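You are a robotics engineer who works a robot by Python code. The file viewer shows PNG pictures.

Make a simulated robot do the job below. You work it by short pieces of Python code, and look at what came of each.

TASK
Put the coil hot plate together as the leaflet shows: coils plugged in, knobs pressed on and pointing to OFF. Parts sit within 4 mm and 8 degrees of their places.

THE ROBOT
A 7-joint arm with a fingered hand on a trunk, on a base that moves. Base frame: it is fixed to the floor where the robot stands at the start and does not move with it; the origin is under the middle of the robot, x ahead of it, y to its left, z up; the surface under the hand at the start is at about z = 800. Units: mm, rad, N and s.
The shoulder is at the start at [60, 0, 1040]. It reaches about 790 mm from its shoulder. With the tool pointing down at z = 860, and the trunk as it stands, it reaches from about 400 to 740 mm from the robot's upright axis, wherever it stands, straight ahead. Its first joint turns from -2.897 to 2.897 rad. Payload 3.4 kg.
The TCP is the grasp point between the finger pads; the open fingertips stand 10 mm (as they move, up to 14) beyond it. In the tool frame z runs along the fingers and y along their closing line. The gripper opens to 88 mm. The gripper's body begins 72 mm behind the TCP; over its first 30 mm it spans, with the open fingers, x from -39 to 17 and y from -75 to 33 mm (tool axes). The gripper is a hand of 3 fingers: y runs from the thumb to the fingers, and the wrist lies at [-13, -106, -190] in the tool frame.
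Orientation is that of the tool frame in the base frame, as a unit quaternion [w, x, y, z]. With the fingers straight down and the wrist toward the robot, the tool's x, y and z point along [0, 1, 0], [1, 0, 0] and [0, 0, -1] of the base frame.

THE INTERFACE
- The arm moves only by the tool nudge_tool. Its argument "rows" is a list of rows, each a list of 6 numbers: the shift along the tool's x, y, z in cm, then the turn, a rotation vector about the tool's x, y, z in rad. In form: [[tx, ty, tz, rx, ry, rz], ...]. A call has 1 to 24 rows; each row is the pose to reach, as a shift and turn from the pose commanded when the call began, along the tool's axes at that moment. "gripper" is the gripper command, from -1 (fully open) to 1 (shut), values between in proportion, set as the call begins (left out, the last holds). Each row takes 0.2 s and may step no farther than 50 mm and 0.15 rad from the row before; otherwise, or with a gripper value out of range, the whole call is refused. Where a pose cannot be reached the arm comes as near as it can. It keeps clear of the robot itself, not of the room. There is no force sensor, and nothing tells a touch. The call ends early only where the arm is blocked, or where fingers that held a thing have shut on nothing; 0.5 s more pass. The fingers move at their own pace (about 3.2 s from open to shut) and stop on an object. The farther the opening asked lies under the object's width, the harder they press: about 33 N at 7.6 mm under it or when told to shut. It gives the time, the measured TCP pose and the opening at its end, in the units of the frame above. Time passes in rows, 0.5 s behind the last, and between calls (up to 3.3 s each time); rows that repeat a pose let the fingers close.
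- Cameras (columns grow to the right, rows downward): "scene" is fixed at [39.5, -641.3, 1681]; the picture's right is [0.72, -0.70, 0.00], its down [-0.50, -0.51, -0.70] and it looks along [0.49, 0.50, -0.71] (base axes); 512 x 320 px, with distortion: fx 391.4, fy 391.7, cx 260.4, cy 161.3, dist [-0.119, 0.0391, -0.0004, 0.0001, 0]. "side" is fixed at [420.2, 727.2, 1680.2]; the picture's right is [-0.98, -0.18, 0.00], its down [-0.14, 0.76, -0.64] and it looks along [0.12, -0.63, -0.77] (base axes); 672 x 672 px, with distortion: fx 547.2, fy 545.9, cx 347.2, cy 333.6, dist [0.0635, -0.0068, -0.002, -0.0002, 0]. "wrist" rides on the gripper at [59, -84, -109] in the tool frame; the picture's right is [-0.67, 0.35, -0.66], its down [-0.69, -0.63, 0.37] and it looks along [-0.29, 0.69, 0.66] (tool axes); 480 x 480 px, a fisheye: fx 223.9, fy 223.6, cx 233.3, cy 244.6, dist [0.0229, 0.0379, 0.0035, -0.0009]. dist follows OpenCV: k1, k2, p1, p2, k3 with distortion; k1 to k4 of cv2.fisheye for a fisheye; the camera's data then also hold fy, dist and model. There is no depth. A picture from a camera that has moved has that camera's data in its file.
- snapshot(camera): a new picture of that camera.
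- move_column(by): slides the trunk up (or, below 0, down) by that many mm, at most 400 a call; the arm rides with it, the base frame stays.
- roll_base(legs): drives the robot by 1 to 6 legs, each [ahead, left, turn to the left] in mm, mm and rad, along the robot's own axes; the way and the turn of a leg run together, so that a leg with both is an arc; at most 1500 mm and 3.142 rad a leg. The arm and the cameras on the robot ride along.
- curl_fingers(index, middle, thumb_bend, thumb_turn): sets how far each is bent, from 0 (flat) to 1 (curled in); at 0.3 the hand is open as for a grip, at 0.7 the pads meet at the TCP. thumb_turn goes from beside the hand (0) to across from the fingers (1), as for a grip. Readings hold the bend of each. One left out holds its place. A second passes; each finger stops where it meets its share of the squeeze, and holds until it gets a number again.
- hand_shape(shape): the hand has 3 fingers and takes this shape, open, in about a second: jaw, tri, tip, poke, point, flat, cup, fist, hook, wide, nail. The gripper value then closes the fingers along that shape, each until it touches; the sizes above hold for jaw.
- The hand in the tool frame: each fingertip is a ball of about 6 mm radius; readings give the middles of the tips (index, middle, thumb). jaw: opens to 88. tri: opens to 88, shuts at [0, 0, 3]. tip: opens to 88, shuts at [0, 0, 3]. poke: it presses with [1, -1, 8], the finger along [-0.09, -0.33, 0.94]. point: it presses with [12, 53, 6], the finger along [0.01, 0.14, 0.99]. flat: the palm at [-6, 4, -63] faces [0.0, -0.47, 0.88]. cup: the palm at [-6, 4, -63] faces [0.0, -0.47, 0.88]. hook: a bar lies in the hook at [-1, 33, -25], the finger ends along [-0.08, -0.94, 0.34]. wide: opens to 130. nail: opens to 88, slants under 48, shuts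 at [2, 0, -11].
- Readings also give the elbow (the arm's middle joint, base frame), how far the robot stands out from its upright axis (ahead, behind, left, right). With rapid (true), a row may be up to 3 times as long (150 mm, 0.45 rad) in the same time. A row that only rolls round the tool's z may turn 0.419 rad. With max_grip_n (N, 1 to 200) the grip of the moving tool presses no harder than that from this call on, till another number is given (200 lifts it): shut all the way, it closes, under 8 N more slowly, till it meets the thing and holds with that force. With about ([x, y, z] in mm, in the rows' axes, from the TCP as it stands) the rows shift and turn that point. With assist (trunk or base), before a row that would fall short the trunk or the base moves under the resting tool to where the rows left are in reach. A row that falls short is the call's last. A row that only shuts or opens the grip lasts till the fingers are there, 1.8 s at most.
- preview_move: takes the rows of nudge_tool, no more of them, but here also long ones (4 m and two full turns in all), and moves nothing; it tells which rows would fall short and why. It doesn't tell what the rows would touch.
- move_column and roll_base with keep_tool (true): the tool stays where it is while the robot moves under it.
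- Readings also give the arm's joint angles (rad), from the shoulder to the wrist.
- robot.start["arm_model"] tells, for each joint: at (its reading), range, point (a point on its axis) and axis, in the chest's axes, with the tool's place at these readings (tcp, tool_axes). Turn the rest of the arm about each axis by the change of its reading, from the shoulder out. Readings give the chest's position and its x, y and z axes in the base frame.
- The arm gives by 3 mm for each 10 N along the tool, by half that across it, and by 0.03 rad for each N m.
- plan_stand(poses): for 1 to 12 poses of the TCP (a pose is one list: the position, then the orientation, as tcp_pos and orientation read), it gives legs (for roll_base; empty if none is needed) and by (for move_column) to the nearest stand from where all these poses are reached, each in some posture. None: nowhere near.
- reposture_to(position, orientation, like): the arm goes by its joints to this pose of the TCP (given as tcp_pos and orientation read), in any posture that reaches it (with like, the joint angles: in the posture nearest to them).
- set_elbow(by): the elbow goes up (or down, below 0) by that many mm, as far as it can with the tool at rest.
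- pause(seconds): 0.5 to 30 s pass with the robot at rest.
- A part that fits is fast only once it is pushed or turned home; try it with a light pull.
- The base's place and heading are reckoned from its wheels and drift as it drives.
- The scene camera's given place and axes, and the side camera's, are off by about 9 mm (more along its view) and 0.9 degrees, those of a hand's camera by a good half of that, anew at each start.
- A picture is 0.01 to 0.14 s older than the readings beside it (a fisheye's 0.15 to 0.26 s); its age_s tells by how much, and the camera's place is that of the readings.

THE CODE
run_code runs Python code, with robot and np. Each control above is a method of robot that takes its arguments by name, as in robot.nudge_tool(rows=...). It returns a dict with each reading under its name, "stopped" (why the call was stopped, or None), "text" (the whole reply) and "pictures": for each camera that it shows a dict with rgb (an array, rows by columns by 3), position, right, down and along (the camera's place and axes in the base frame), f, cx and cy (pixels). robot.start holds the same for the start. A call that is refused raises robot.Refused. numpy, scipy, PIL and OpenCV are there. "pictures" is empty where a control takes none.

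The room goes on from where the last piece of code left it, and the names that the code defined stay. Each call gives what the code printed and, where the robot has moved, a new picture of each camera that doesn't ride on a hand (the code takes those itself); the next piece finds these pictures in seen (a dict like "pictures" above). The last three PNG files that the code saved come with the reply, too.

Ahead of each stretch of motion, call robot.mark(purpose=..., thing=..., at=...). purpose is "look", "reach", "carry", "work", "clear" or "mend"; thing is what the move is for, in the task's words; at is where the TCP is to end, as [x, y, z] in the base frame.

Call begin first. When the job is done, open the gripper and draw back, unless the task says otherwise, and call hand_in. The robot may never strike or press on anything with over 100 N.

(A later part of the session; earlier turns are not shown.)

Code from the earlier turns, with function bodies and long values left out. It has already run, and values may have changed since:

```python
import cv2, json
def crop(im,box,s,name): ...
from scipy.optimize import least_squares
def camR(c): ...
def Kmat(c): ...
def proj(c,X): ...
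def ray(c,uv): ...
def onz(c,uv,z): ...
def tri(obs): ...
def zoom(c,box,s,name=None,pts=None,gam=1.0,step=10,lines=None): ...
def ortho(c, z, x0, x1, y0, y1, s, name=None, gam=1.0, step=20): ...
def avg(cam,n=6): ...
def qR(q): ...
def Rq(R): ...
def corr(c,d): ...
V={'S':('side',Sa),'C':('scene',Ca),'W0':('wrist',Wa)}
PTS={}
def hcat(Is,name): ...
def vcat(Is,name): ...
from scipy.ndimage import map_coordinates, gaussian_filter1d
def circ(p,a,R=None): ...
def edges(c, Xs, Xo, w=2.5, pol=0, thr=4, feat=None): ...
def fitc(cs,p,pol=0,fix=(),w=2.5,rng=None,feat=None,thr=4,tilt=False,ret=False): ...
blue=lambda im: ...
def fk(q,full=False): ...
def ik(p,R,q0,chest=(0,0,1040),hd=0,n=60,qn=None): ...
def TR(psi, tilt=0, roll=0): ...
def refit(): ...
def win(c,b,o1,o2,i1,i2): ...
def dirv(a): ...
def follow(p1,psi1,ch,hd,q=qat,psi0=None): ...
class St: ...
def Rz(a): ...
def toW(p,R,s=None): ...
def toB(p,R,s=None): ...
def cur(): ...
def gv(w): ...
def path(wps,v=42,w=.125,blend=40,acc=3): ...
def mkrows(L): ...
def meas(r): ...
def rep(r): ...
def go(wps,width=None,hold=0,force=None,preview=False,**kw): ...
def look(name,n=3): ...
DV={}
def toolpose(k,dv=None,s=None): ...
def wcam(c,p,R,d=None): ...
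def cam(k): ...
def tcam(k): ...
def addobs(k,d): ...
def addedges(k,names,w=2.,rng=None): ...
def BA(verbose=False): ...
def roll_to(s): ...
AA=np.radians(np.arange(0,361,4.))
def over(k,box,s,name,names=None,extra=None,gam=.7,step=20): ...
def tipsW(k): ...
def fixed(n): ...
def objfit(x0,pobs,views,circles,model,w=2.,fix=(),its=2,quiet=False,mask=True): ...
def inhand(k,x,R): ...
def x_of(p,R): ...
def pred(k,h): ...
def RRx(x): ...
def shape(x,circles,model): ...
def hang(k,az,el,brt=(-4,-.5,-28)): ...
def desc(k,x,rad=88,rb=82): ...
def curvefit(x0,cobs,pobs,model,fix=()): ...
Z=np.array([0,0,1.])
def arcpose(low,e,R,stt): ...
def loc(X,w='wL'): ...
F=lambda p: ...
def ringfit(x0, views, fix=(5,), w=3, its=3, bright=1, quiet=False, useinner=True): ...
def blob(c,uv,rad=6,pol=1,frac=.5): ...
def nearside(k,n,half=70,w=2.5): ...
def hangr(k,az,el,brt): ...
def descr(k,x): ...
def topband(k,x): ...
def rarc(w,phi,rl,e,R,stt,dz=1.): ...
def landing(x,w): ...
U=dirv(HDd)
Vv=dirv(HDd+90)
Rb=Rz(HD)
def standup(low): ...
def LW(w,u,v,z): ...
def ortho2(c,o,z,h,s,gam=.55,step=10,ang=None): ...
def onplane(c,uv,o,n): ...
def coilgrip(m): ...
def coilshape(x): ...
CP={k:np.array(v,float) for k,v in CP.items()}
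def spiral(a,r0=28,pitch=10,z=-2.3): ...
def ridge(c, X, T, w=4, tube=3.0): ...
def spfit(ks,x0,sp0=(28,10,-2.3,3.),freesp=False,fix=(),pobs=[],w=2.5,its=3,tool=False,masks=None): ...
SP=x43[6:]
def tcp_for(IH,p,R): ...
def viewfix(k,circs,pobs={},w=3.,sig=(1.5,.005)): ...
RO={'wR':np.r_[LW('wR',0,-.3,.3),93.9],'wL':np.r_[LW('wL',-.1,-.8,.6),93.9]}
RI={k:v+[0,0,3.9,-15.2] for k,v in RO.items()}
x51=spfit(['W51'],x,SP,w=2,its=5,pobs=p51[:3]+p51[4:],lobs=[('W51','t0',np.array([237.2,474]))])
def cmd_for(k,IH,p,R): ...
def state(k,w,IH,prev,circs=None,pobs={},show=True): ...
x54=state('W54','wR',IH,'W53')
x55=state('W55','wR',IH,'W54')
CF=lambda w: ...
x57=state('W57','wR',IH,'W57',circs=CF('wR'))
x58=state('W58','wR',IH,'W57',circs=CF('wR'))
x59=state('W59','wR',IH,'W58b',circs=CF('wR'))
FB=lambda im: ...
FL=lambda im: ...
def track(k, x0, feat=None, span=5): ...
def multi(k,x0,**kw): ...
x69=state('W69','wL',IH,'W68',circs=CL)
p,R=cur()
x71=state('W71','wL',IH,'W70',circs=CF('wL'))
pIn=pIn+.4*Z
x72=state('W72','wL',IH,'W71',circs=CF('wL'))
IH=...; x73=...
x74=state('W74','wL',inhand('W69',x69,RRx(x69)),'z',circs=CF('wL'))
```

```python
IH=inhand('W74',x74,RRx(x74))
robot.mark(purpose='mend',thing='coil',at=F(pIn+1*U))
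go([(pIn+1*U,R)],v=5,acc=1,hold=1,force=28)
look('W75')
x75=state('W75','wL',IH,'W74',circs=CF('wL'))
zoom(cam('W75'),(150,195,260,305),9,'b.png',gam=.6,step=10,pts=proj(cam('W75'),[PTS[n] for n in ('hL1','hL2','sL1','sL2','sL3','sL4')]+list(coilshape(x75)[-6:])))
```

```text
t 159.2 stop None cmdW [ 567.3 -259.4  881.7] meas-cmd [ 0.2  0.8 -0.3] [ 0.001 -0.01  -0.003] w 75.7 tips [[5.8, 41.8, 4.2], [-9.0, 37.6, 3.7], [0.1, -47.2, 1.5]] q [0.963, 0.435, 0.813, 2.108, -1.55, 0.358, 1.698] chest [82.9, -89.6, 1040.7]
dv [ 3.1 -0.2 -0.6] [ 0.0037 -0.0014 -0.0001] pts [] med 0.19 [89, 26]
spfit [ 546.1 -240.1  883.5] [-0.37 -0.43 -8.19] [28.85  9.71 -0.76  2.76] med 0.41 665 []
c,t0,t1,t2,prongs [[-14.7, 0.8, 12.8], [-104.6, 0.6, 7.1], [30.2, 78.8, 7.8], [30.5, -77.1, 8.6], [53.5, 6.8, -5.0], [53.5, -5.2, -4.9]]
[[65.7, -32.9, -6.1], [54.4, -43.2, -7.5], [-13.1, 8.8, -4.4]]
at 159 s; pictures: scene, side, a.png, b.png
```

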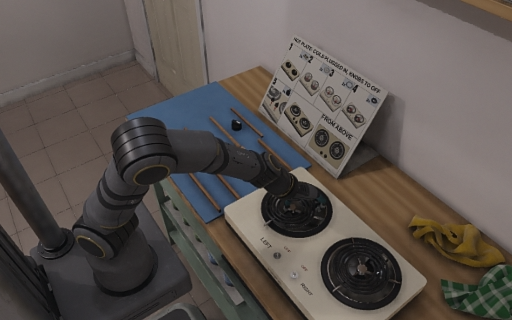

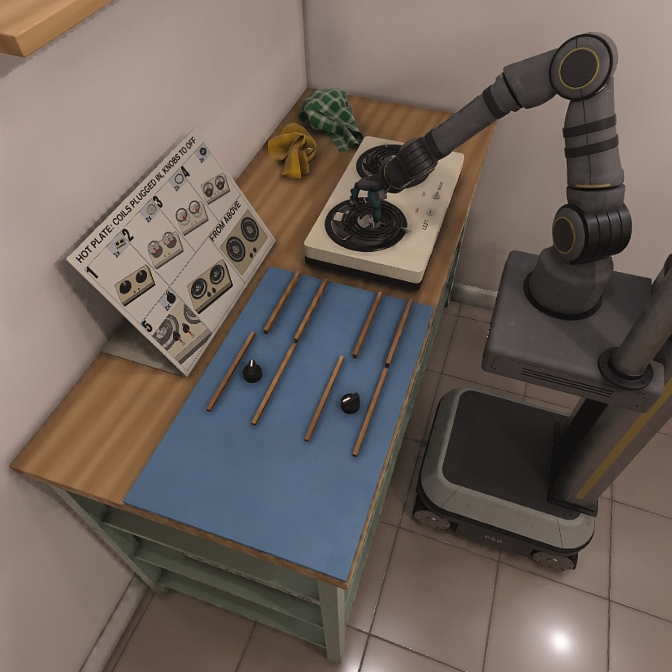

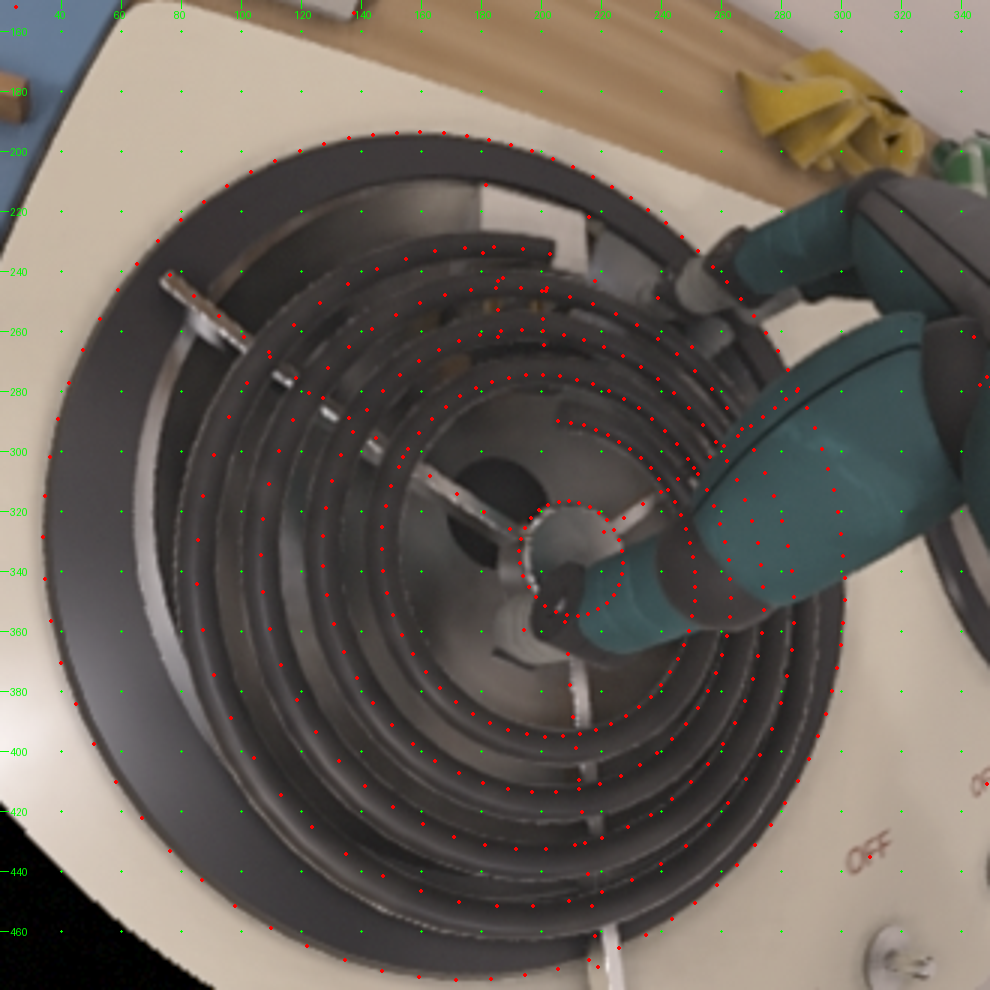

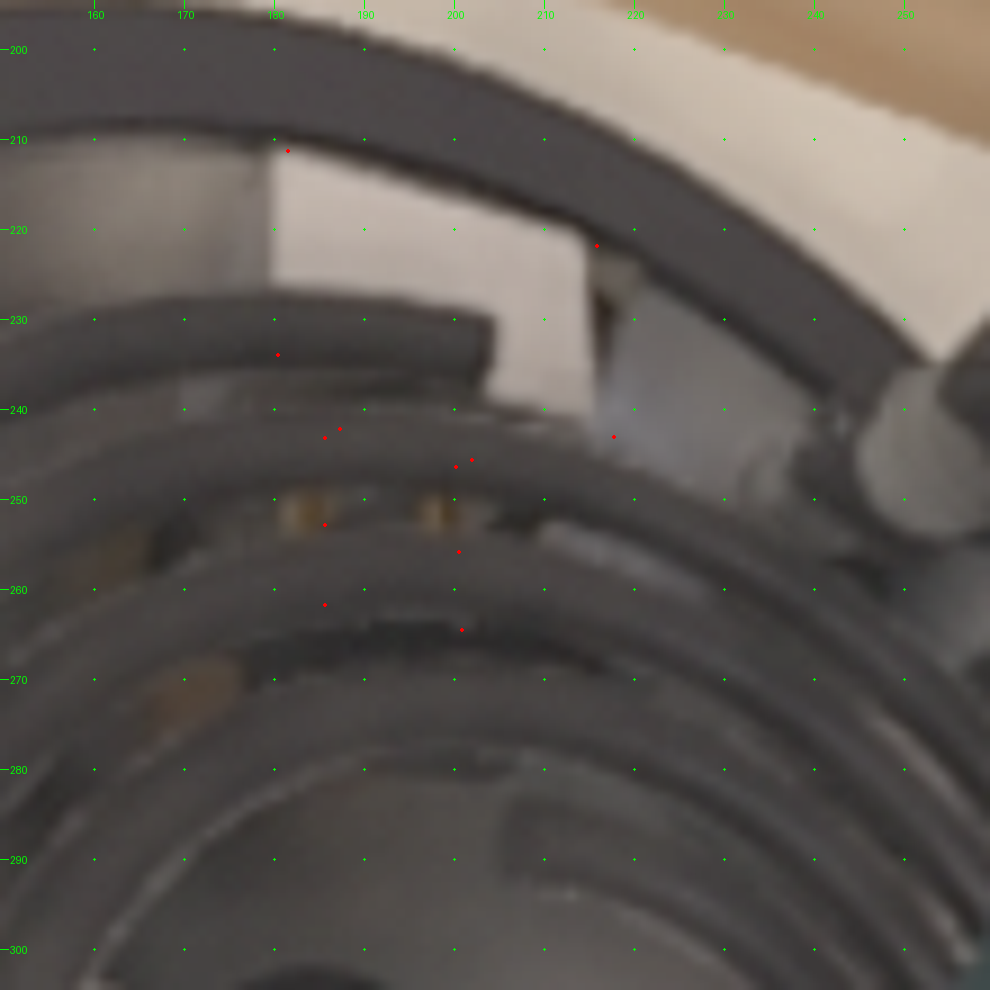

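```python
look('W76'); fixed('76'); DV['W76']=DV['W75'].copy()
print(fitc([cam('S76')],RO['wL'],1,fix=(2,3))[:2]-RO['wL'][:2],fitc([cam('C76')],RO['wL'],1,fix=(2,3))[:2]-RO['wL'][:2])
viewfix('W76',CF('wL'),sig=(1.5,.003))
p76=[('W76','t1',(74,240.7)),('W76','e',(203.5,233.7)),('W76','c',(210.5,337))]
x,_=objfit(np.r_[x75[:2],885,x74[3:6]],p76,[],[],CP,its=1,fix=(2,3,4))
x76=spfit(['W76'],x,SP,w=2,its=5,pobs=p76[:2],lobs=[('W76','t0',np.array([224.5,474]))])
Rr=RRx(x76); print(loc([x76[:3]+Rr@q for q in (CP['c'],CP['t0'],CP['t1'],CP['t2'],[68,6,-18.3],[68,-6,-18.3])],'wL').tolist()); print(((tipsW('W76')-x76[:3])@Rr).round(1))
over('W76',(20,150,350,480),3,'a.png',names=[],extra=np.vstack([coilshape(x76),tipsW('W76'),circ(RO['wL'],AA)]))
hcat([zoom(cam(k),(165,200,230,270),8,None,gam=.55,step=10,pts=proj(cam(k),[PTS[n] for n in ('hL1','hL2','sL1','sL2','sL3','sL4')]+list(coilshape(x)[-6:]))) for k,x in (('W71',x71),('W76',x76))],'b.png')
```

```text
[ 559.46 -243.92  871.34   93.9 ] med 0.2 [114]
[ 559.82 -243.12  871.34   93.9 ] med 0.1 [101]
[-0.81433903 -0.13115117] [-0.45859622  0.66616356]
dv [ 3.1 -0.2 -0.6] [ 0.0041 -0.0011 -0.0001] pts [] med 0.2 [87, 25]
pos [ 545.1 -239.   885. ] tilt/yaw deg [ 0.47  0.14 -8.27] med 0.22 6 pts [ 0.1  0.1 -0.1  0.4 -0.1 -0.1]
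spfit [ 545.5 -239.8  885.5] [ 0.57  0.73 -7.09] [28.85  9.71 -0.76  2.76] med 0.3 840 [-0.7  2.  -1.1 -0.1]
[[-15.3, 1.0, 14.7], [-105.4, -0.9, 11.0], [27.9, 79.9, 9.7], [31.2, -75.9, 8.5], [52.3, 8.6, -4.5], [52.5, -3.4, -4.6]]
[[ 65.9 -34.5  -6.1]
 [ 54.4 -44.6  -7.7]
 [-12.2   8.8  -6.6]]
at 159 s; pictures: a.png, b.png
```

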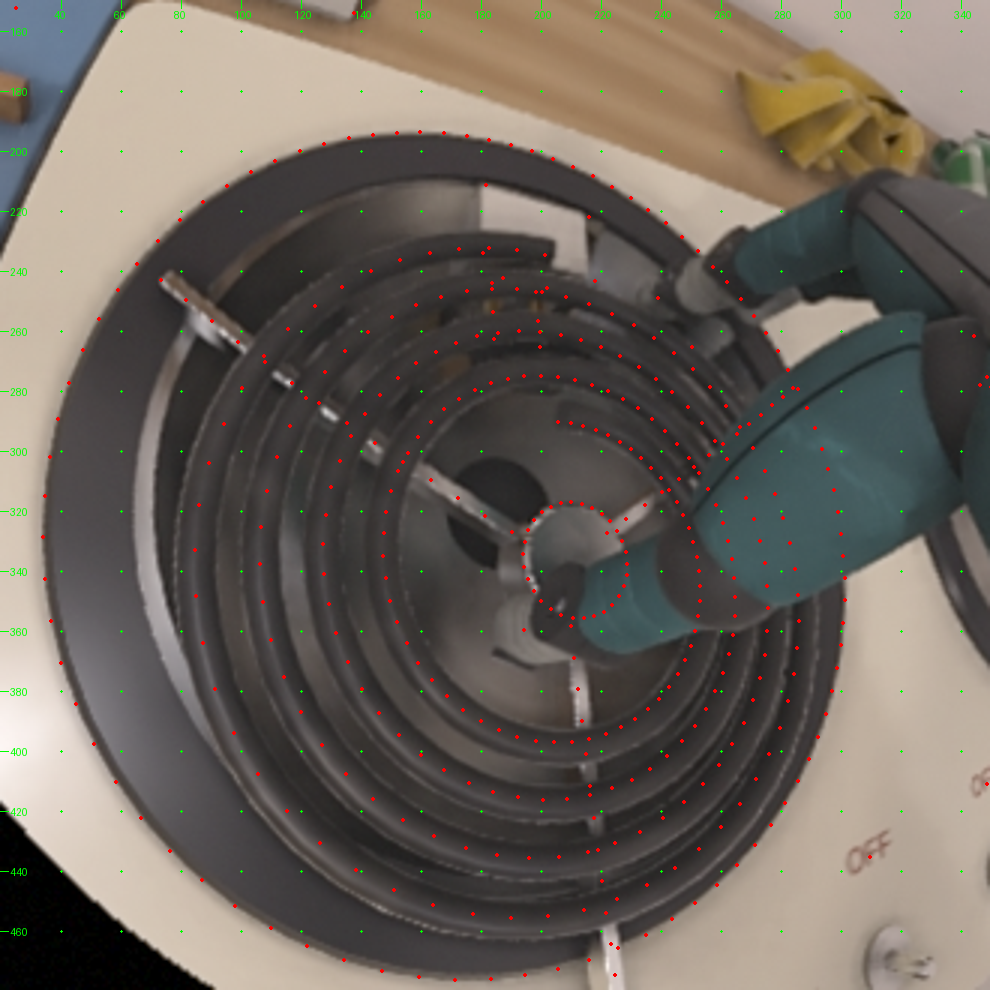

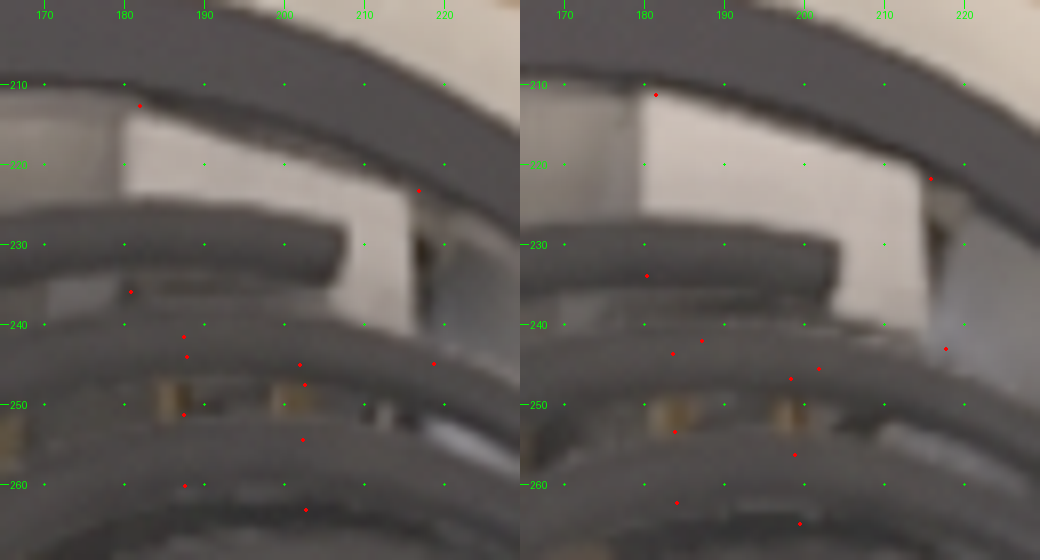

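```python
IH=inhand('W76',x76,RRx(x76))
p,R0=cur(); Rr=Rz(np.radians(-1.0)); hubc=p+R0@IH[0]
p1=hubc+Rr@(p-hubc)-.6*Vv; R=Rr@R0; pIn=p1-U
robot.mark(purpose='work',thing='coil',at=F(pIn+28.5*U))
go([(pIn+3*U,R),(pIn+15*U,R)],v=3.5,acc=2,blend=0,hold=1)
look('W77'); DV['z']=DV['W72'].copy()
x77=state('W77','wL',IH,'z',circs=CF('wL'))
if loc(x77[:3],'wL')[0]>-10:
    IH=inhand('W77',x77,RRx(x77))
    go([(pIn+28.5*U,R)],v=3.5,acc=1,hold=2)
    look('W78'); fixed('78'); DV['z']=DV['W77']+[-2,.2,0,0,0,0]
    x78=state('W78','wL',(IH[0]+[-.8,-1.2,0],IH[1]),'z',circs=CF('wL'))
    for w in RO: print(fitc([cam('S78')],RO[w],1,fix=(2,3))[:2]-RO[w][:2],fitc([cam('C78')],RO[w],1,fix=(2,3))[:2]-RO[w][:2])
```

```text
t 160.8 stop None cmdW [ 580.7 -262.5  881.7] meas-cmd [-2.3 -0.6  1.1] [-0.    -0.01  -0.001] w 73.8 tips [[2.9, 39.4, 4.3], [-8.9, 35.3, 5.3], [1.0, -49.1, 1.8]] q [0.935, 0.478, 0.806, 2.053, -1.517, 0.394, 1.663] chest [82.7, -89.6, 1040.7]
dv [-4.4 -0.7 -0.3] [0.0011 0.0001 0.0001] pts [] med 0.2 [77, 28]
spfit [ 551.2 -241.8  886. ] [-2.14 -0.99 -8.08] [28.85  9.71 -0.76  2.76] med 0.7 528 []
c,t0,t1,t2,prongs [[-9.4, -0.1, 15.3], [-99.3, -0.7, 8.3], [35.4, 77.8, 8.6], [36.0, -78.0, 14.0], [59.0, 5.6, -1.7], [59.0, -6.4, -1.3]]
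[[62.6, -35.2, -10.7], [52.8, -42.6, -13.2], [-12.9, 10.9, -6.2]]
t 162.1 stop None cmdW [ 594.1 -264.4  881.7] meas-cmd [-2.3 -0.3  0.5] [-0.003 -0.009 -0.004] w 73.6 tips [[2.9, 39.4, 4.3], [-8.9, 35.3, 5.3], [-1.5, -48.7, 0.5]] q [0.908, 0.517, 0.798, 2.004, -1.504, 0.422, 1.641] chest [80.4, -88.6, 1040.9]
dv [-7.9  0.3 -0.2] [ 0.0001 -0.0059  0.0001] pts [] med 0.2 [68, 26]
spfit [ 559.2 -241.5  885.5] [ 0.91  0.53 -8.09] [28.85  9.71 -0.76  2.76] med 0.3 834 []
c,t0,t1,t2,prongs [[-1.4, 1.3, 14.8], [-91.5, 1.1, 10.8], [43.2, 79.5, 10.4], [43.8, -76.4, 8.2], [66.3, 7.9, -4.2], [66.4, -4.1, -4.3]]
[[64.9, -36.1, -6.0], [55.3, -43.7, -8.6], [-11.7, 7.6, -5.9]]
[ 527.86 -475.08  871.03   93.9 ] med 0.18 [91]
[ 528.13 -474.67  871.03   93.9 ] med 0.1 [120]
[ 1.16979928 -0.41962907] [ 1.44908145 -0.00042364]
[ 562.15 -245.27  871.34   93.9 ] med 0.2 [114]
[ 562.27 -244.31  871.34   93.9 ] med 0.1 [85]
[ 1.87814257 -1.48581885] [ 1.99838452 -0.5247919 ]
at 162 s; pictures: scene, side, a.png
```

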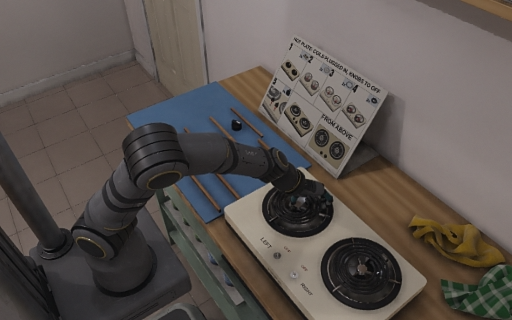

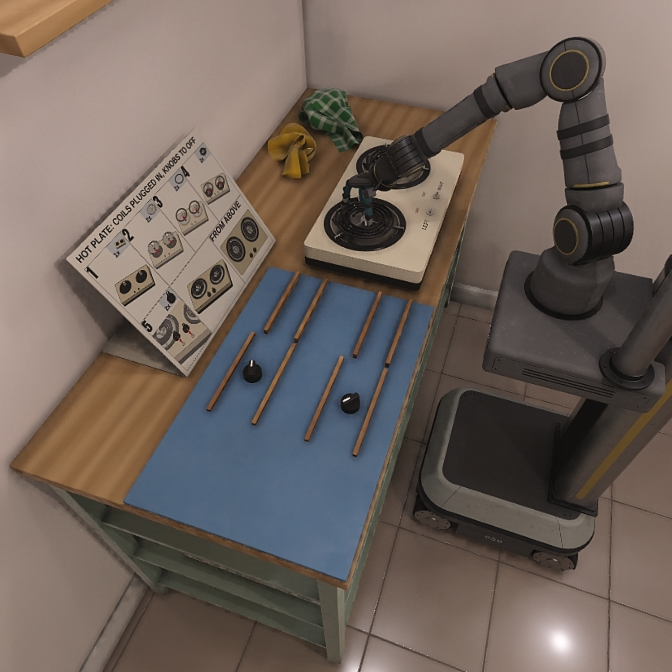

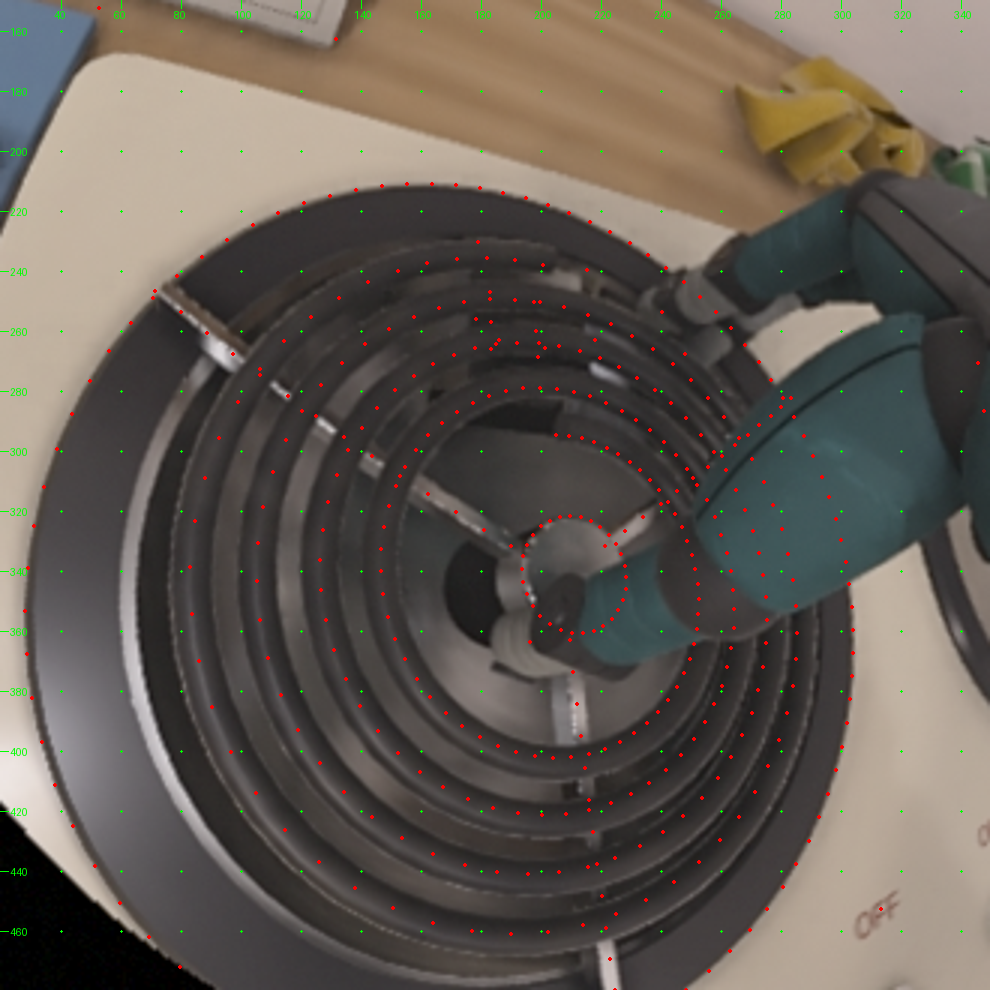

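```python
robot.mark(purpose='work',thing='coil',at=F(pIn+18*U))
go([(pIn+18*U,R)],v=4,acc=1,hold=2)
look('W79'); fixed('79'); DV['z']=DV['W78']+[6,-.8,0,0,0,0]
DV['W79']=DV['z'].copy(); viewfix('W79',CF('wL'),sig=(1.5,.003),w=4)
x79=multi('W79',x78); print(loc(x79[:3],'wL'))
over('W79',(20,150,350,480),3,'a.png',names=[],extra=np.vstack([coilshape(x79),tipsW('W79'),circ(RO['wL'],AA)]))
for w in RO: print(fitc([cam('S79')],RO[w],1,fix=(2,3))[:2]-RO[w][:2],fitc([cam('C79')],RO[w],1,fix=(2,3))[:2]-RO[w][:2])
for k,x in(('W69',x69),('W72',x72),('W73',x73),('W74',x74),('W76',x76),('W78',x78),('W79',x79)): print(k,inhand(k,x,RRx(x))[0].round(1))
hcat([zoom(cam(k),(160,205,240,300),5,None,gam=.5,step=10) for k in ('W73','W78','W79')],'b.png')
```

```text
t 163.2 stop None cmdW [ 583.7 -262.9  881.7] meas-cmd [ 0.2 -1.5  0.3] [-0.001 -0.009  0.003] w 75.4 tips [[4.7, 41.9, 4.8], [-9.2, 36.6, 5.3], [-0.4, -47.0, 2.1]] q [0.949, 0.503, 0.827, 2.032, -1.524, 0.41, 1.649] chest [84.1, -89.5, 1039.9]
dv [ 0.4 -0.6 -0.1] [ 0.0012 -0.0089  0.    ] pts [] med 0.19 [71, 32]
spfit [ 558.9 -242.1  885.3] [ 0.67  0.12 -8.09] [28.85  9.71 -0.76  2.76] med 0.3 824 []
[-1.7  0.7 14.5]
[ 527.78 -475.32  871.03   93.9 ] med 0.22 [89]
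[ 528.13 -474.68  871.03   93.9 ] med 0.1 [120]
[ 1.09442034 -0.6547498 ] [ 1.44130523 -0.0191928 ]
[ 562.16 -245.28  871.34   93.9 ] med 0.19 [116]
[ 562.31 -244.26  871.34   93.9 ] med 0.1 [85]
[ 1.88488001 -1.49265084] [ 2.03422204 -0.4752341 ]
W69 [  0.4 -30.1  -5.1]
W72 [  0.  -30.6  -5.3]
W73 [ -0.4 -31.9  -5.3]
W74 [  0.9 -30.3  -4.8]
W76 [  0.1 -32.   -4.8]
W78 [ -0.9 -34.5  -4.8]
W79 [  0.3 -32.9  -4.3]
at 163 s; pictures: scene, side, a.png, b.png
```

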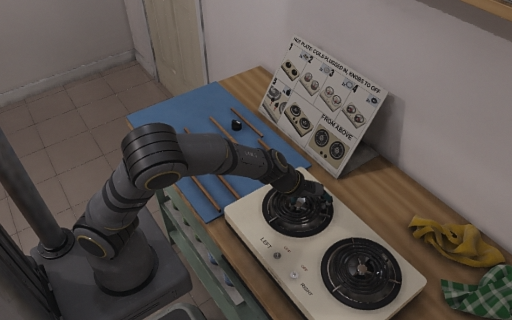

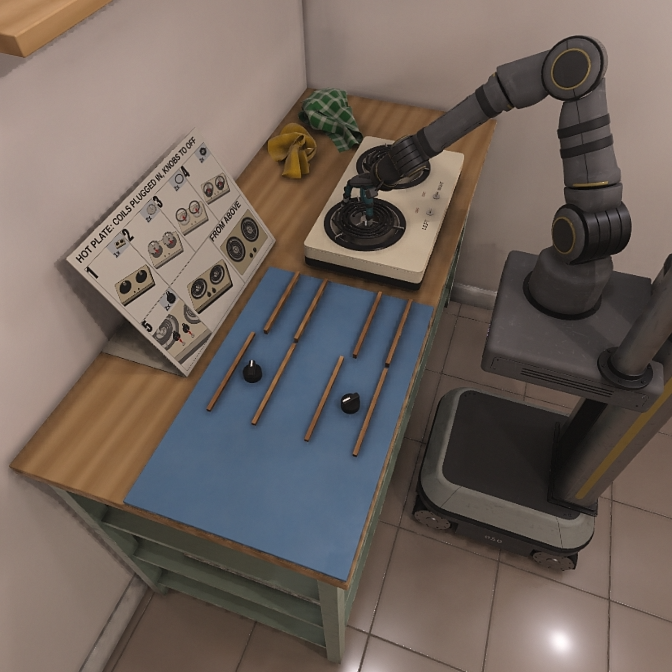

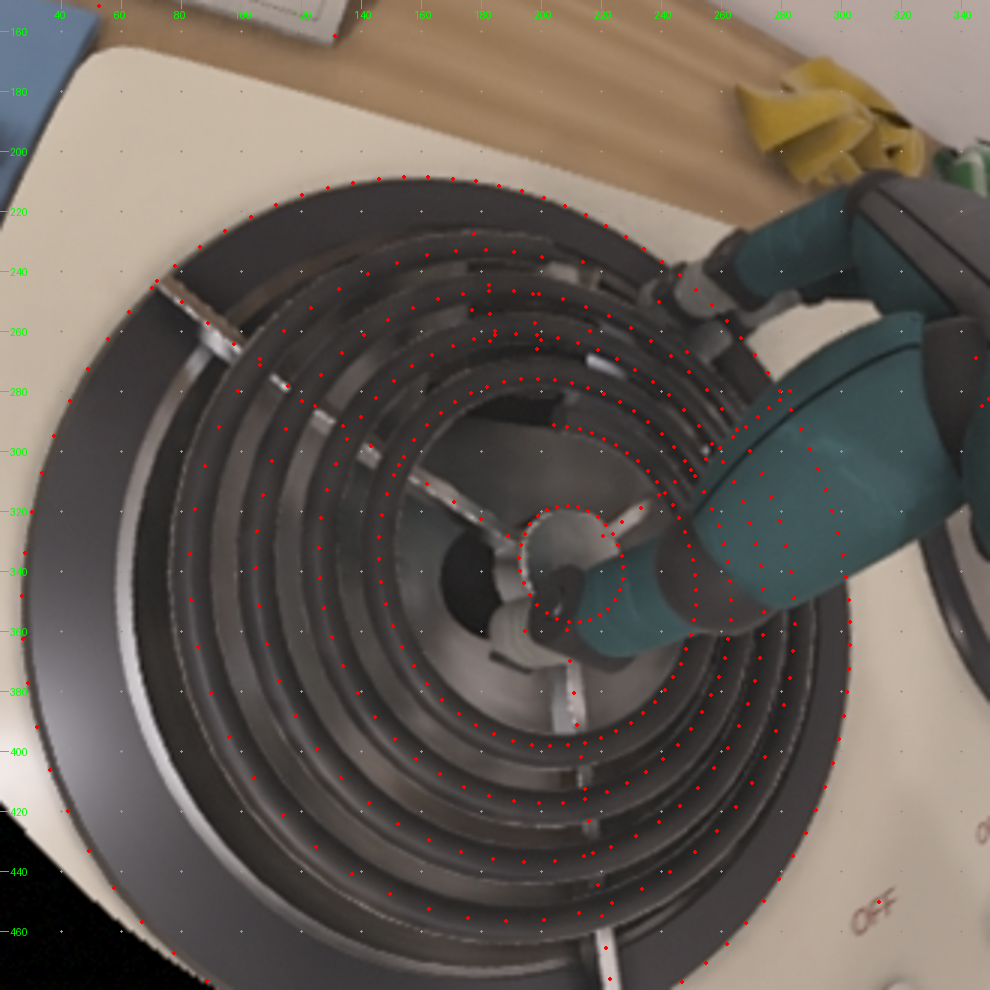

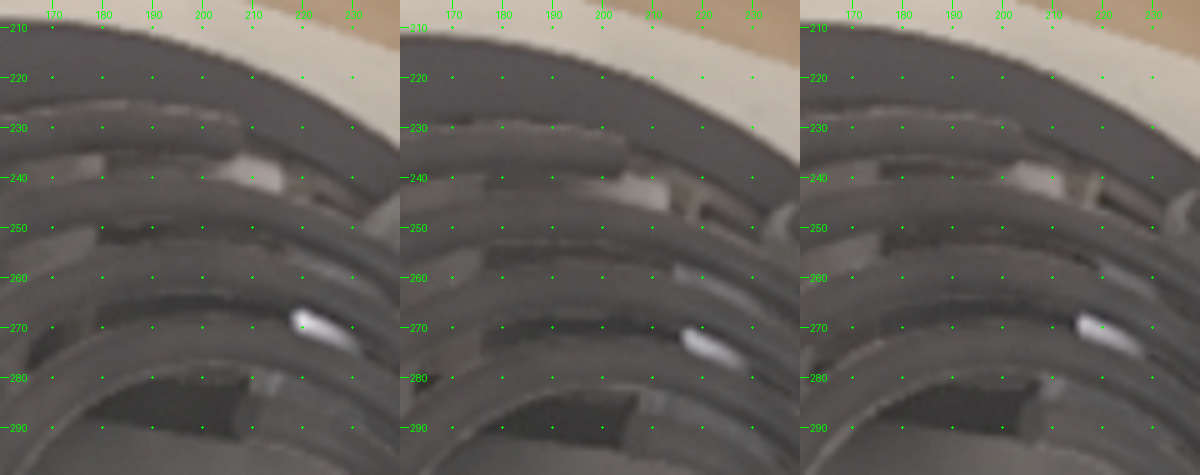

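```python
robot.mark(purpose='work',thing='coil',at=F(pIn+15.5*U))
go([(pIn+15.5*U,R)],v=2,acc=1,hold=2)
look('W80'); fixed('80')
DV['W80']=DV['W79']+[1,0,0,0,0,0]; viewfix('W80',CF('wL'),sig=(1.5,.003),w=4)
x80=multi('W80',x79); print(loc(x80[:3],'wL'))
for w in ['wL']: print(fitc([cam('S80')],RO[w],1,fix=(2,3))[:2]-RO[w][:2],fitc([cam('C80')],RO[w],1,fix=(2,3))[:2]-RO[w][:2])
for k,x in(('W51',x51),('W54',x54),('W55',x55),('W57',x57),('W58',x58),('W59',x59),('W79',x79),('W80',x80)): print(k,inhand(k,x,RRx(x))[0].round(1))
```

```text
t 164.2 stop None cmdW [ 581.2 -262.5  881.7] meas-cmd [ 0.  -1.   1.2] [ 0.002 -0.009  0.001] w 74.8 tips [[5.4, 43.0, 3.6], [-10.3, 38.2, 3.1], [2.0, -46.1, 1.7]] q [0.951, 0.492, 0.827, 2.047, -1.531, 0.405, 1.667] chest [82.4, -88.2, 1040.0]
dv [-1.1  0.5 -0.5] [ 0.0032 -0.0042  0.    ] pts [] med 0.19 [75, 31]
spfit [ 557.  -240.4  885.2] [ 0.78  0.54 -8.09] [28.85  9.71 -0.76  2.76] med 0.3 816 []
[-3.8  2.1 14.4]
[ 562.02 -245.18  871.34   93.9 ] med 0.19 [115]
[ 562.27 -244.24  871.34   93.9 ] med 0.1 [91]
[ 1.74139291 -1.38822017] [ 1.99215289 -0.4498998 ]
W51 [ -3.9 -28.5  -2.4]
W54 [ -3.8 -28.6  -2.3]
W55 [ -2.7 -28.6  -3.3]
W57 [ -3.8 -28.8  -2.8]
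W58 [ -4.5 -30.3  -3.1]
W59 [ -2.6 -27.7  -3. ]
W79 [  0.3 -32.9  -4.3]
W80 [  1.6 -31.5  -4.3]
at 164 s; pictures: scene, side
```

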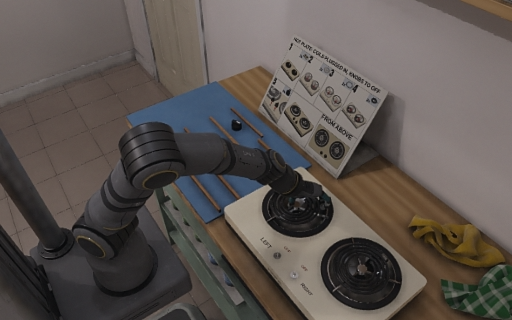

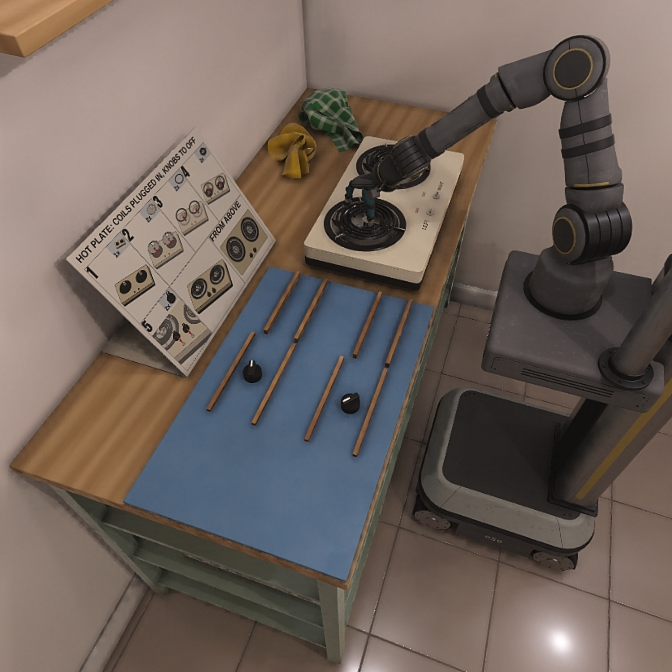

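```python
def shift(k0,k1,box):
    a=V[k0][1]['rgb'].astype(np.float32).mean(2); b=V[k1][1]['rgb'].astype(np.float32).mean(2)
    a=cv2.GaussianBlur(a,(0,0),.8); b=cv2.GaussianBlur(b,(0,0),.8)
    yy,xx=np.mgrid[box[1]:box[3],box[0]:box[2]]
    f=lambda q:(map_coordinates(b,[yy+q[1],xx+q[0]],order=3)*q[2]+q[3]-a[yy,xx]).ravel()
    return least_squares(f,[0.01,0.01,1,0],loss='soft_l1',f_scale=3,diff_step=1e-2,x_scale=[1,1,.1,10]).x[:2]
for k in ['53','57','58','59','67','71','73','74','76','78','79','80']:
    print(k,[shift('S51','S'+k,b).round(2).tolist() for b in((297,238,318,262),(412,264,432,288),(450,146,470,166))],[shift('C61','C'+k,b).round(2).tolist() for b in((418,270,435,292),(298,283,318,298))])
```

```text
53 [[0.01, 0.0], [0.02, 0.02], [-0.12, -0.11]] [[-0.07, -0.09], [-0.17, -0.16]]
57 [[0.04, -0.0], [-0.01, -0.03], [-0.2, -0.07]] [[-0.01, 0.01], [-0.15, -0.14]]
58 [[0.03, 0.0], [-0.01, -0.03], [-0.12, -0.01]] [[0.01, 0.03], [-0.15, -0.13]]
59 [[-0.02, 0.01], [0.02, -0.03], [-0.14, -0.04]] [[0.0, 0.02], [-0.16, -0.15]]
67 [[0.02, 0.03], [-0.02, -0.14], [-0.28, -0.2]] [[-0.02, -0.02], [-0.01, -0.01]]
71 [[0.01, 0.03], [-0.03, -0.13], [-0.22, -0.19]] [[-0.02, -0.01], [-0.02, -0.02]]
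73 [[0.07, 0.08], [-0.04, -0.12], [-0.29, -0.2]] [[-0.01, -0.01], [-0.02, -0.02]]
74 [[0.07, 0.06], [-0.03, -0.12], [-0.26, -0.18]] [[-0.02, -0.0], [-0.02, -0.01]]
76 [[0.06, 0.05], [-0.03, -0.14], [-0.08, -0.02]] [[-0.02, -0.01], [-0.02, -0.01]]
78 [[0.06, 0.07], [-0.03, -0.12], [-0.29, -0.19]] [[-0.01, -0.01], [-0.01, -0.0]]
79 [[0.07, 0.09], [-0.09, -0.0], [-0.29, -0.2]] [[-0.06, -0.08], [-0.0, -0.01]]
80 [[0.08, 0.07], [-0.09, -0.01], [-0.25, -0.17]] [[-0.07, -0.07], [-0.02, -0.01]]
at 164 s; pictures: none, as the robot has not moved
```

```python
p,R=cur()
robot.mark(purpose='mend',thing='coil',at=F(p-28*U+22*Z))
go([(p+4*Z,R)],v=3,acc=1,hold=1)
look('W81')
DV['W81']=DV['W80']+[0,0,-1,0,0,0]; viewfix('W81',CF('wL'),sig=(1.5,.003),w=4)
x81=multi('W81',x80); print(loc(x81[:3],'wL'),inhand('W81',x81,RRx(x81))[0].round(1))
over('W81',(20,150,350,480),3,'a.png',names=[],extra=np.vstack([coilshape(x81),tipsW('W81'),circ(RO['wL'],AA)]))
```

```text
t 165.1 stop None cmdW [ 581.2 -262.5  885.7] meas-cmd [ 0.8 -1.4 -1. ] [ 0.003 -0.004 -0.001] w 75.5 tips [[4.8, 41.1, 4.7], [-10.4, 37.0, 3.8], [0.5, -47.0, 1.1]] q [0.958, 0.489, 0.836, 2.044, -1.494, 0.412, 1.632] chest [82.8, -88.4, 1039.9]
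dv [-1.8  0.7 -2.7] [ 0.0021 -0.0024  0.    ] pts [] med 0.19 [75, 34]
spfit [ 555.7 -239.5  886.6] [ 0.03  1.44 -8.09] [28.85  9.71 -0.76  2.76] med 0.28 808 []
[-5.3  2.8 15.9] [  1.6 -32.4  -3.9]
at 165 s; pictures: scene, side, a.png
```

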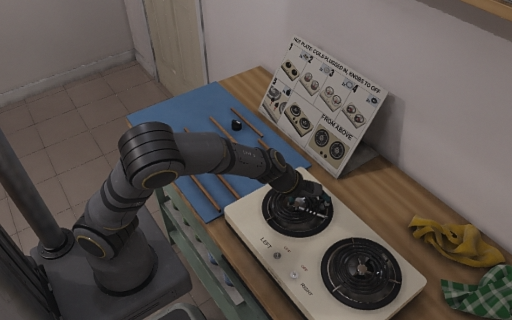

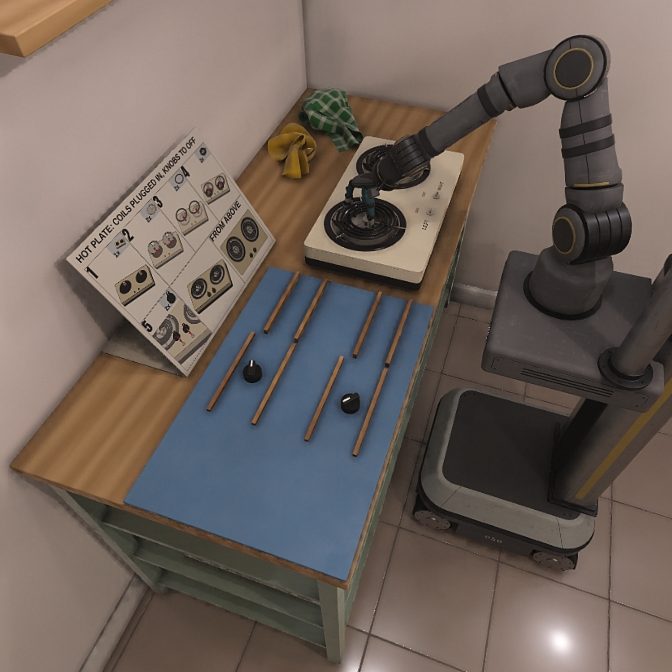

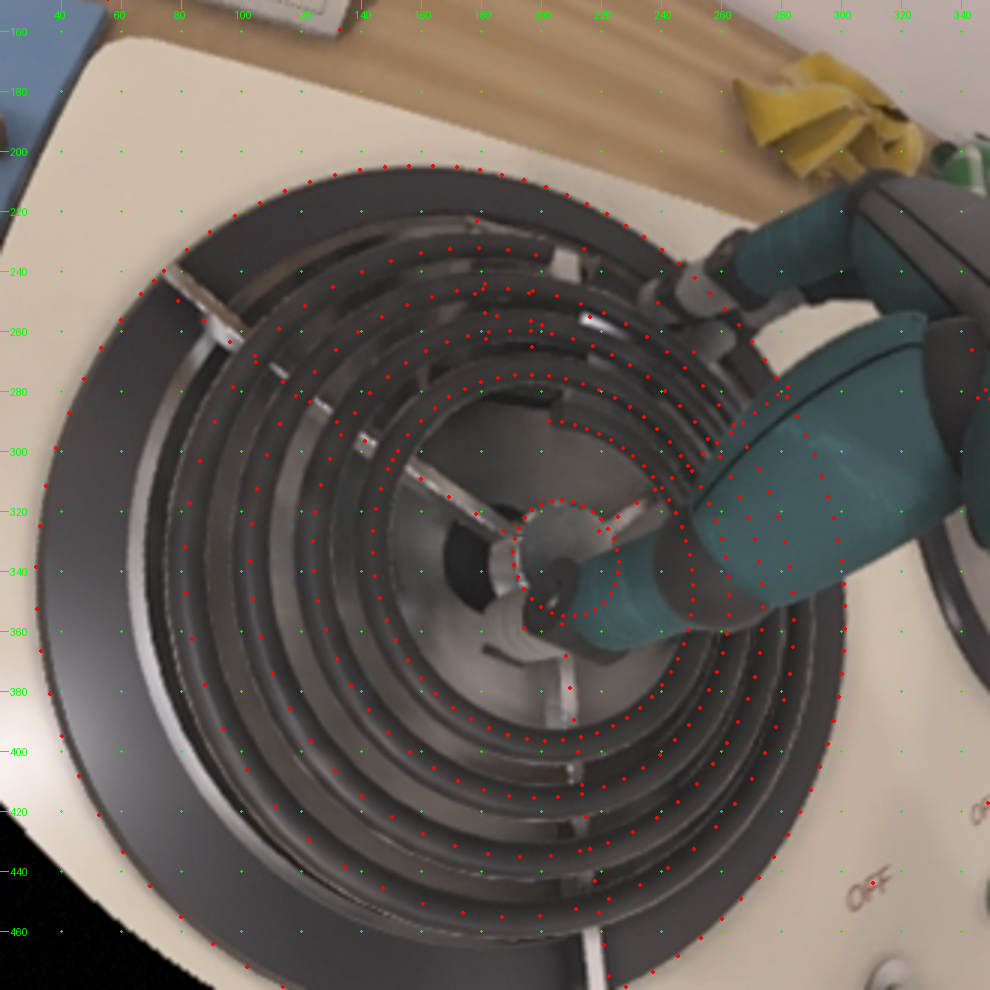

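```python
x81=spfit(['W81'],x81[:6],SP,w=2,its=3,pobs=[('W81','t1',(74.7,238.3))],lobs=[('W81','t0',np.array([219,474]))])
IH=inhand('W81',x81,RRx(x81))
p,R=cur()
go([(p-14*U-1*Z-.7*Vv,R),(p-24*U+8*Z-1.5*Vv,R)],v=6,blend=2,acc=2,hold=2)
look('W82'); fixed('82')
d=(fitc([cam('S82')],RO['wL'],1,fix=(2,3))[:2]+fitc([cam('C82')],RO['wL'],1,fix=(2,3))[:2])/2-RO['wL'][:2]-[.35,-.25]; print(d)
RO0={k:v.copy() for k,v in RO.items()}; RI0={k:v.copy() for k,v in RI.items()}
def ringset(n,w='wL'):
    d=(fitc([cam('S'+n)],RO0[w],1,fix=(2,3))[:2]+fitc([cam('C'+n)],RO0[w],1,fix=(2,3))[:2])/2-RO0[w][:2]-[.35,-.25]
    RO[w]=RO0[w]+np.r_[d,0,0]; RI[w]=RI0[w]+np.r_[d,0,0]; print('ring',loc(RO[w][:3],w))
ringset('82')
DV['W82']=np.array([1,0,-2,0,0,0.]); viewfix('W82',CF('wL'),sig=(1.5,.003),w=4)
x82=multi('W82',pred('W82',IH)); print(loc(x82[:3],'wL'),inhand('W82',x82,RRx(x82))[0].round(1))
over('W82',(20,150,350,480),3,'a.png',names=[],extra=np.vstack([coilshape(x82),tipsW('W82'),circ(RO['wL'],AA)]))
```

```text
spfit [ 555.7 -239.5  886.7] [-0.03  1.48 -9.52] [28.85  9.71 -0.76  2.76] med 0.3 831 [-1.1  2.3]
t 166.8 stop None cmdW [ 557.3 -260.6  893.7] meas-cmd [ 0.2 -0.4  0.2] [-0.006 -0.002 -0.002] w 75.5 tips [[4.8, 41.1, 4.7], [-9.0, 36.5, 4.0], [-0.7, -47.5, 2.0]] q [1.019, 0.374, 0.859, 2.14, -1.45, 0.354, 1.625] chest [82.6, -88.5, 1040.0]
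[ 560.4  -245.3   871.34   93.9 ] med 0.17 [109]
[ 560.74 -244.37  871.34   93.9 ] med 0.1 [104]
[-0.05427944 -0.79719225]
[ 560.4  -245.3   871.34   93.9 ] med 0.17 [109]
[ 560.74 -244.37  871.34   93.9 ] med 0.1 [104]
ring [-0.  -1.6  0.6]
dv [ 0.5 -0.4 -2.4] [ 0.0023 -0.001  -0.    ] pts [] med 0.17 [63, 22]
spfit [ 532.6 -240.2  895.3] [-3.95  4.92 -9.52] [28.85  9.71 -0.76  2.76] med 0.25 801 []
[-28.   -1.3  24.6] [ -0.2 -32.5  -4.5]
at 167 s; pictures: scene, side, a.png
```

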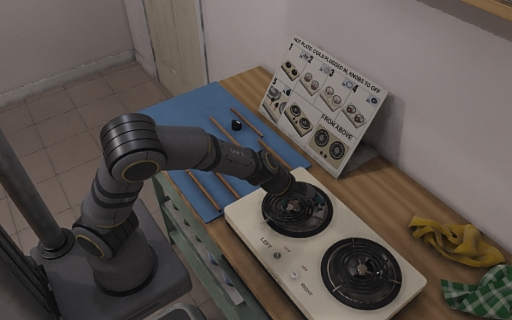

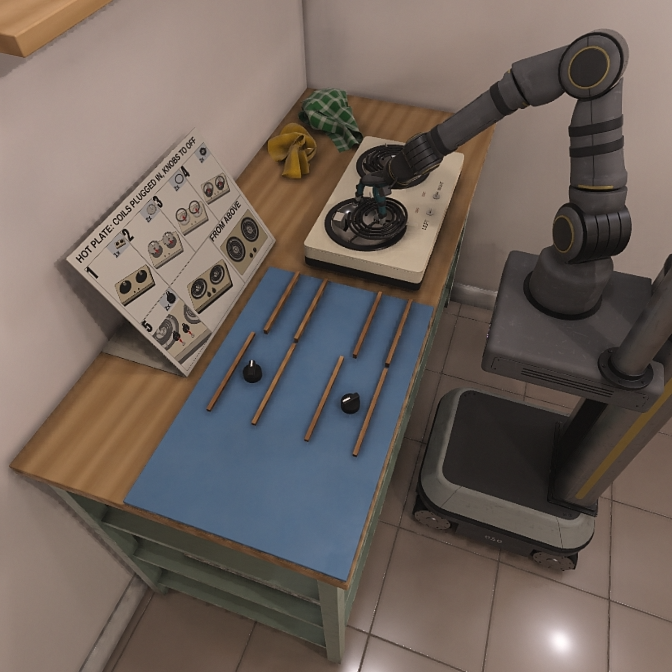

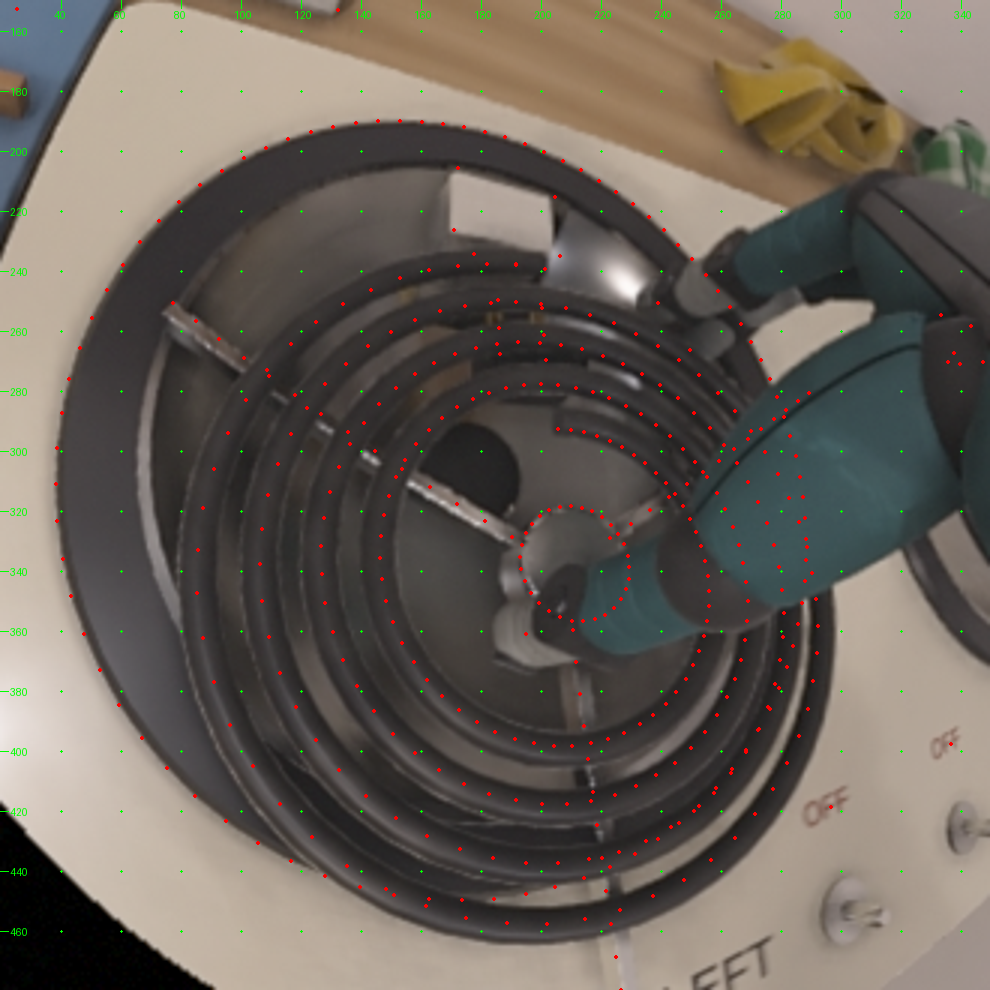

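```python
look('W83'); DV['W83']=DV['W82'].copy(); viewfix('W83',CF('wL'),sig=(1.5,.003))
x83=spfit(['W83'],x82[:6],SP,w=2,its=4,pobs=[('W83','t1',(75.8,252)),('W83','s',(203.7,290))],lobs=[('W83','t0',np.array([228.3,474]))])
Rr=RRx(x83); print(loc([x83[:3]+Rr@q for q in (CP['c'],CP['t0'],CP['t1'],CP['t2'],[68,6,-18.3],[68,-6,-18.3])],'wL').tolist()); print(((tipsW('W83')-x83[:3])@Rr).round(1))
IH=inhand('W83',x83,Rr)
w1=cmd_for('W83',IH,LW('wL',-26,-.5,25),Rb); w15=cmd_for('W83',IH,LW('wL',-18.5,.2,21),Rb); w2=cmd_for('W83',IH,LW('wL',-17.5,.2,14.0),Rb)
robot.mark(purpose='mend',thing='coil',at=F(w2[0]))
go([w1,w15,w2],v=6,w=.05,blend=3,acc=2,hold=2)
look('W84'); fixed('84'); ringset('84')
DV['W84']=DV['W83']+[-1,0,1,0,0,0]; viewfix('W84',CF('wL'),sig=(1.5,.003),w=4)
x84=multi('W84',pred('W84',IH)); Rr=RRx(x84); print(loc([x84[:3]+Rr@q for q in (CP['c'],CP['t0'],CP['t1'],CP['t2'],[68,6,-18.3],[68,-6,-18.3])],'wL').tolist(),inhand('W84',x84,Rr)[0].round(1))
over('W84',(20,150,350,480),3,'a.png',names=[],extra=np.vstack([coilshape(x84),tipsW('W84'),circ(RO['wL'],AA)]))
hcat([zoom(cam(k),(165,200,230,270),8,None,gam=.55,step=10,pts=proj(cam(k),[PTS[n] for n in ('hL1','hL2','sL1','sL2','sL3','sL4')]+list(coilshape(x)[-6:]))) for k,x in (('W71',x71),('W84',x84))],'b.png')
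```

```text
dv [ 0.5 -0.4 -2.3] [ 0.0014 -0.0006 -0.    ] pts [] med 0.17 [62, 22]
spfit [ 532.7 -240.2  895.5] [-4.06  5.26 -8.57] [28.85  9.71 -0.76  2.76] med 0.29 847 [-0.5  0.3  1.9  0.2]
[[-27.9, -1.2, 24.8], [-118.0, -0.9, 27.0], [16.7, 75.6, 9.7], [16.4, -79.7, 22.7], [38.4, 2.7, 0.7], [38.4, -9.3, 1.7]]
[[ 66.  -33.8  -5.3]
 [ 54.9 -42.8  -8. ]
 [-12.    8.8  -7.1]]
t 168.9 stop None cmdW [ 568.2 -260.2  883.8] meas-cmd [-0.2  0.1 -0.7] [ 0.001 -0.005 -0.002] w 74.8 tips [[3.3, 42.0, 3.8], [-9.9, 37.6, 4.6], [1.4, -47.5, 1.5]] q [1.025, 0.424, 0.813, 2.152, -1.801, 0.244, 1.986] chest [82.6, -88.5, 1040.0]
[ 560.71 -244.61  871.34   93.9 ] med 0.13 [115]
[ 561.01 -243.67  871.34   93.9 ] med 0.1 [111]
ring [ 0.1 -0.9  0.6]
dv [-0.5  0.1 -1.7] [0.0003 0.0029 0.    ] pts [] med 0.21 [88, 23]
spfit [ 543.4 -238.7  885.5] [ 0.09  0.38 -8.3 ] [28.85  9.71 -0.76  2.76] med 0.29 826 []
[[-17.6, 1.8, 14.7], [-107.6, 1.8, 10.3], [27.4, 79.8, 9.5], [27.4, -76.1, 9.4], [50.3, 7.8, -4.0], [50.3, -4.2, -4.0]] [  1.3 -32.3  -4.3]
at 169 s; pictures: scene, side, a.png, b.png
```

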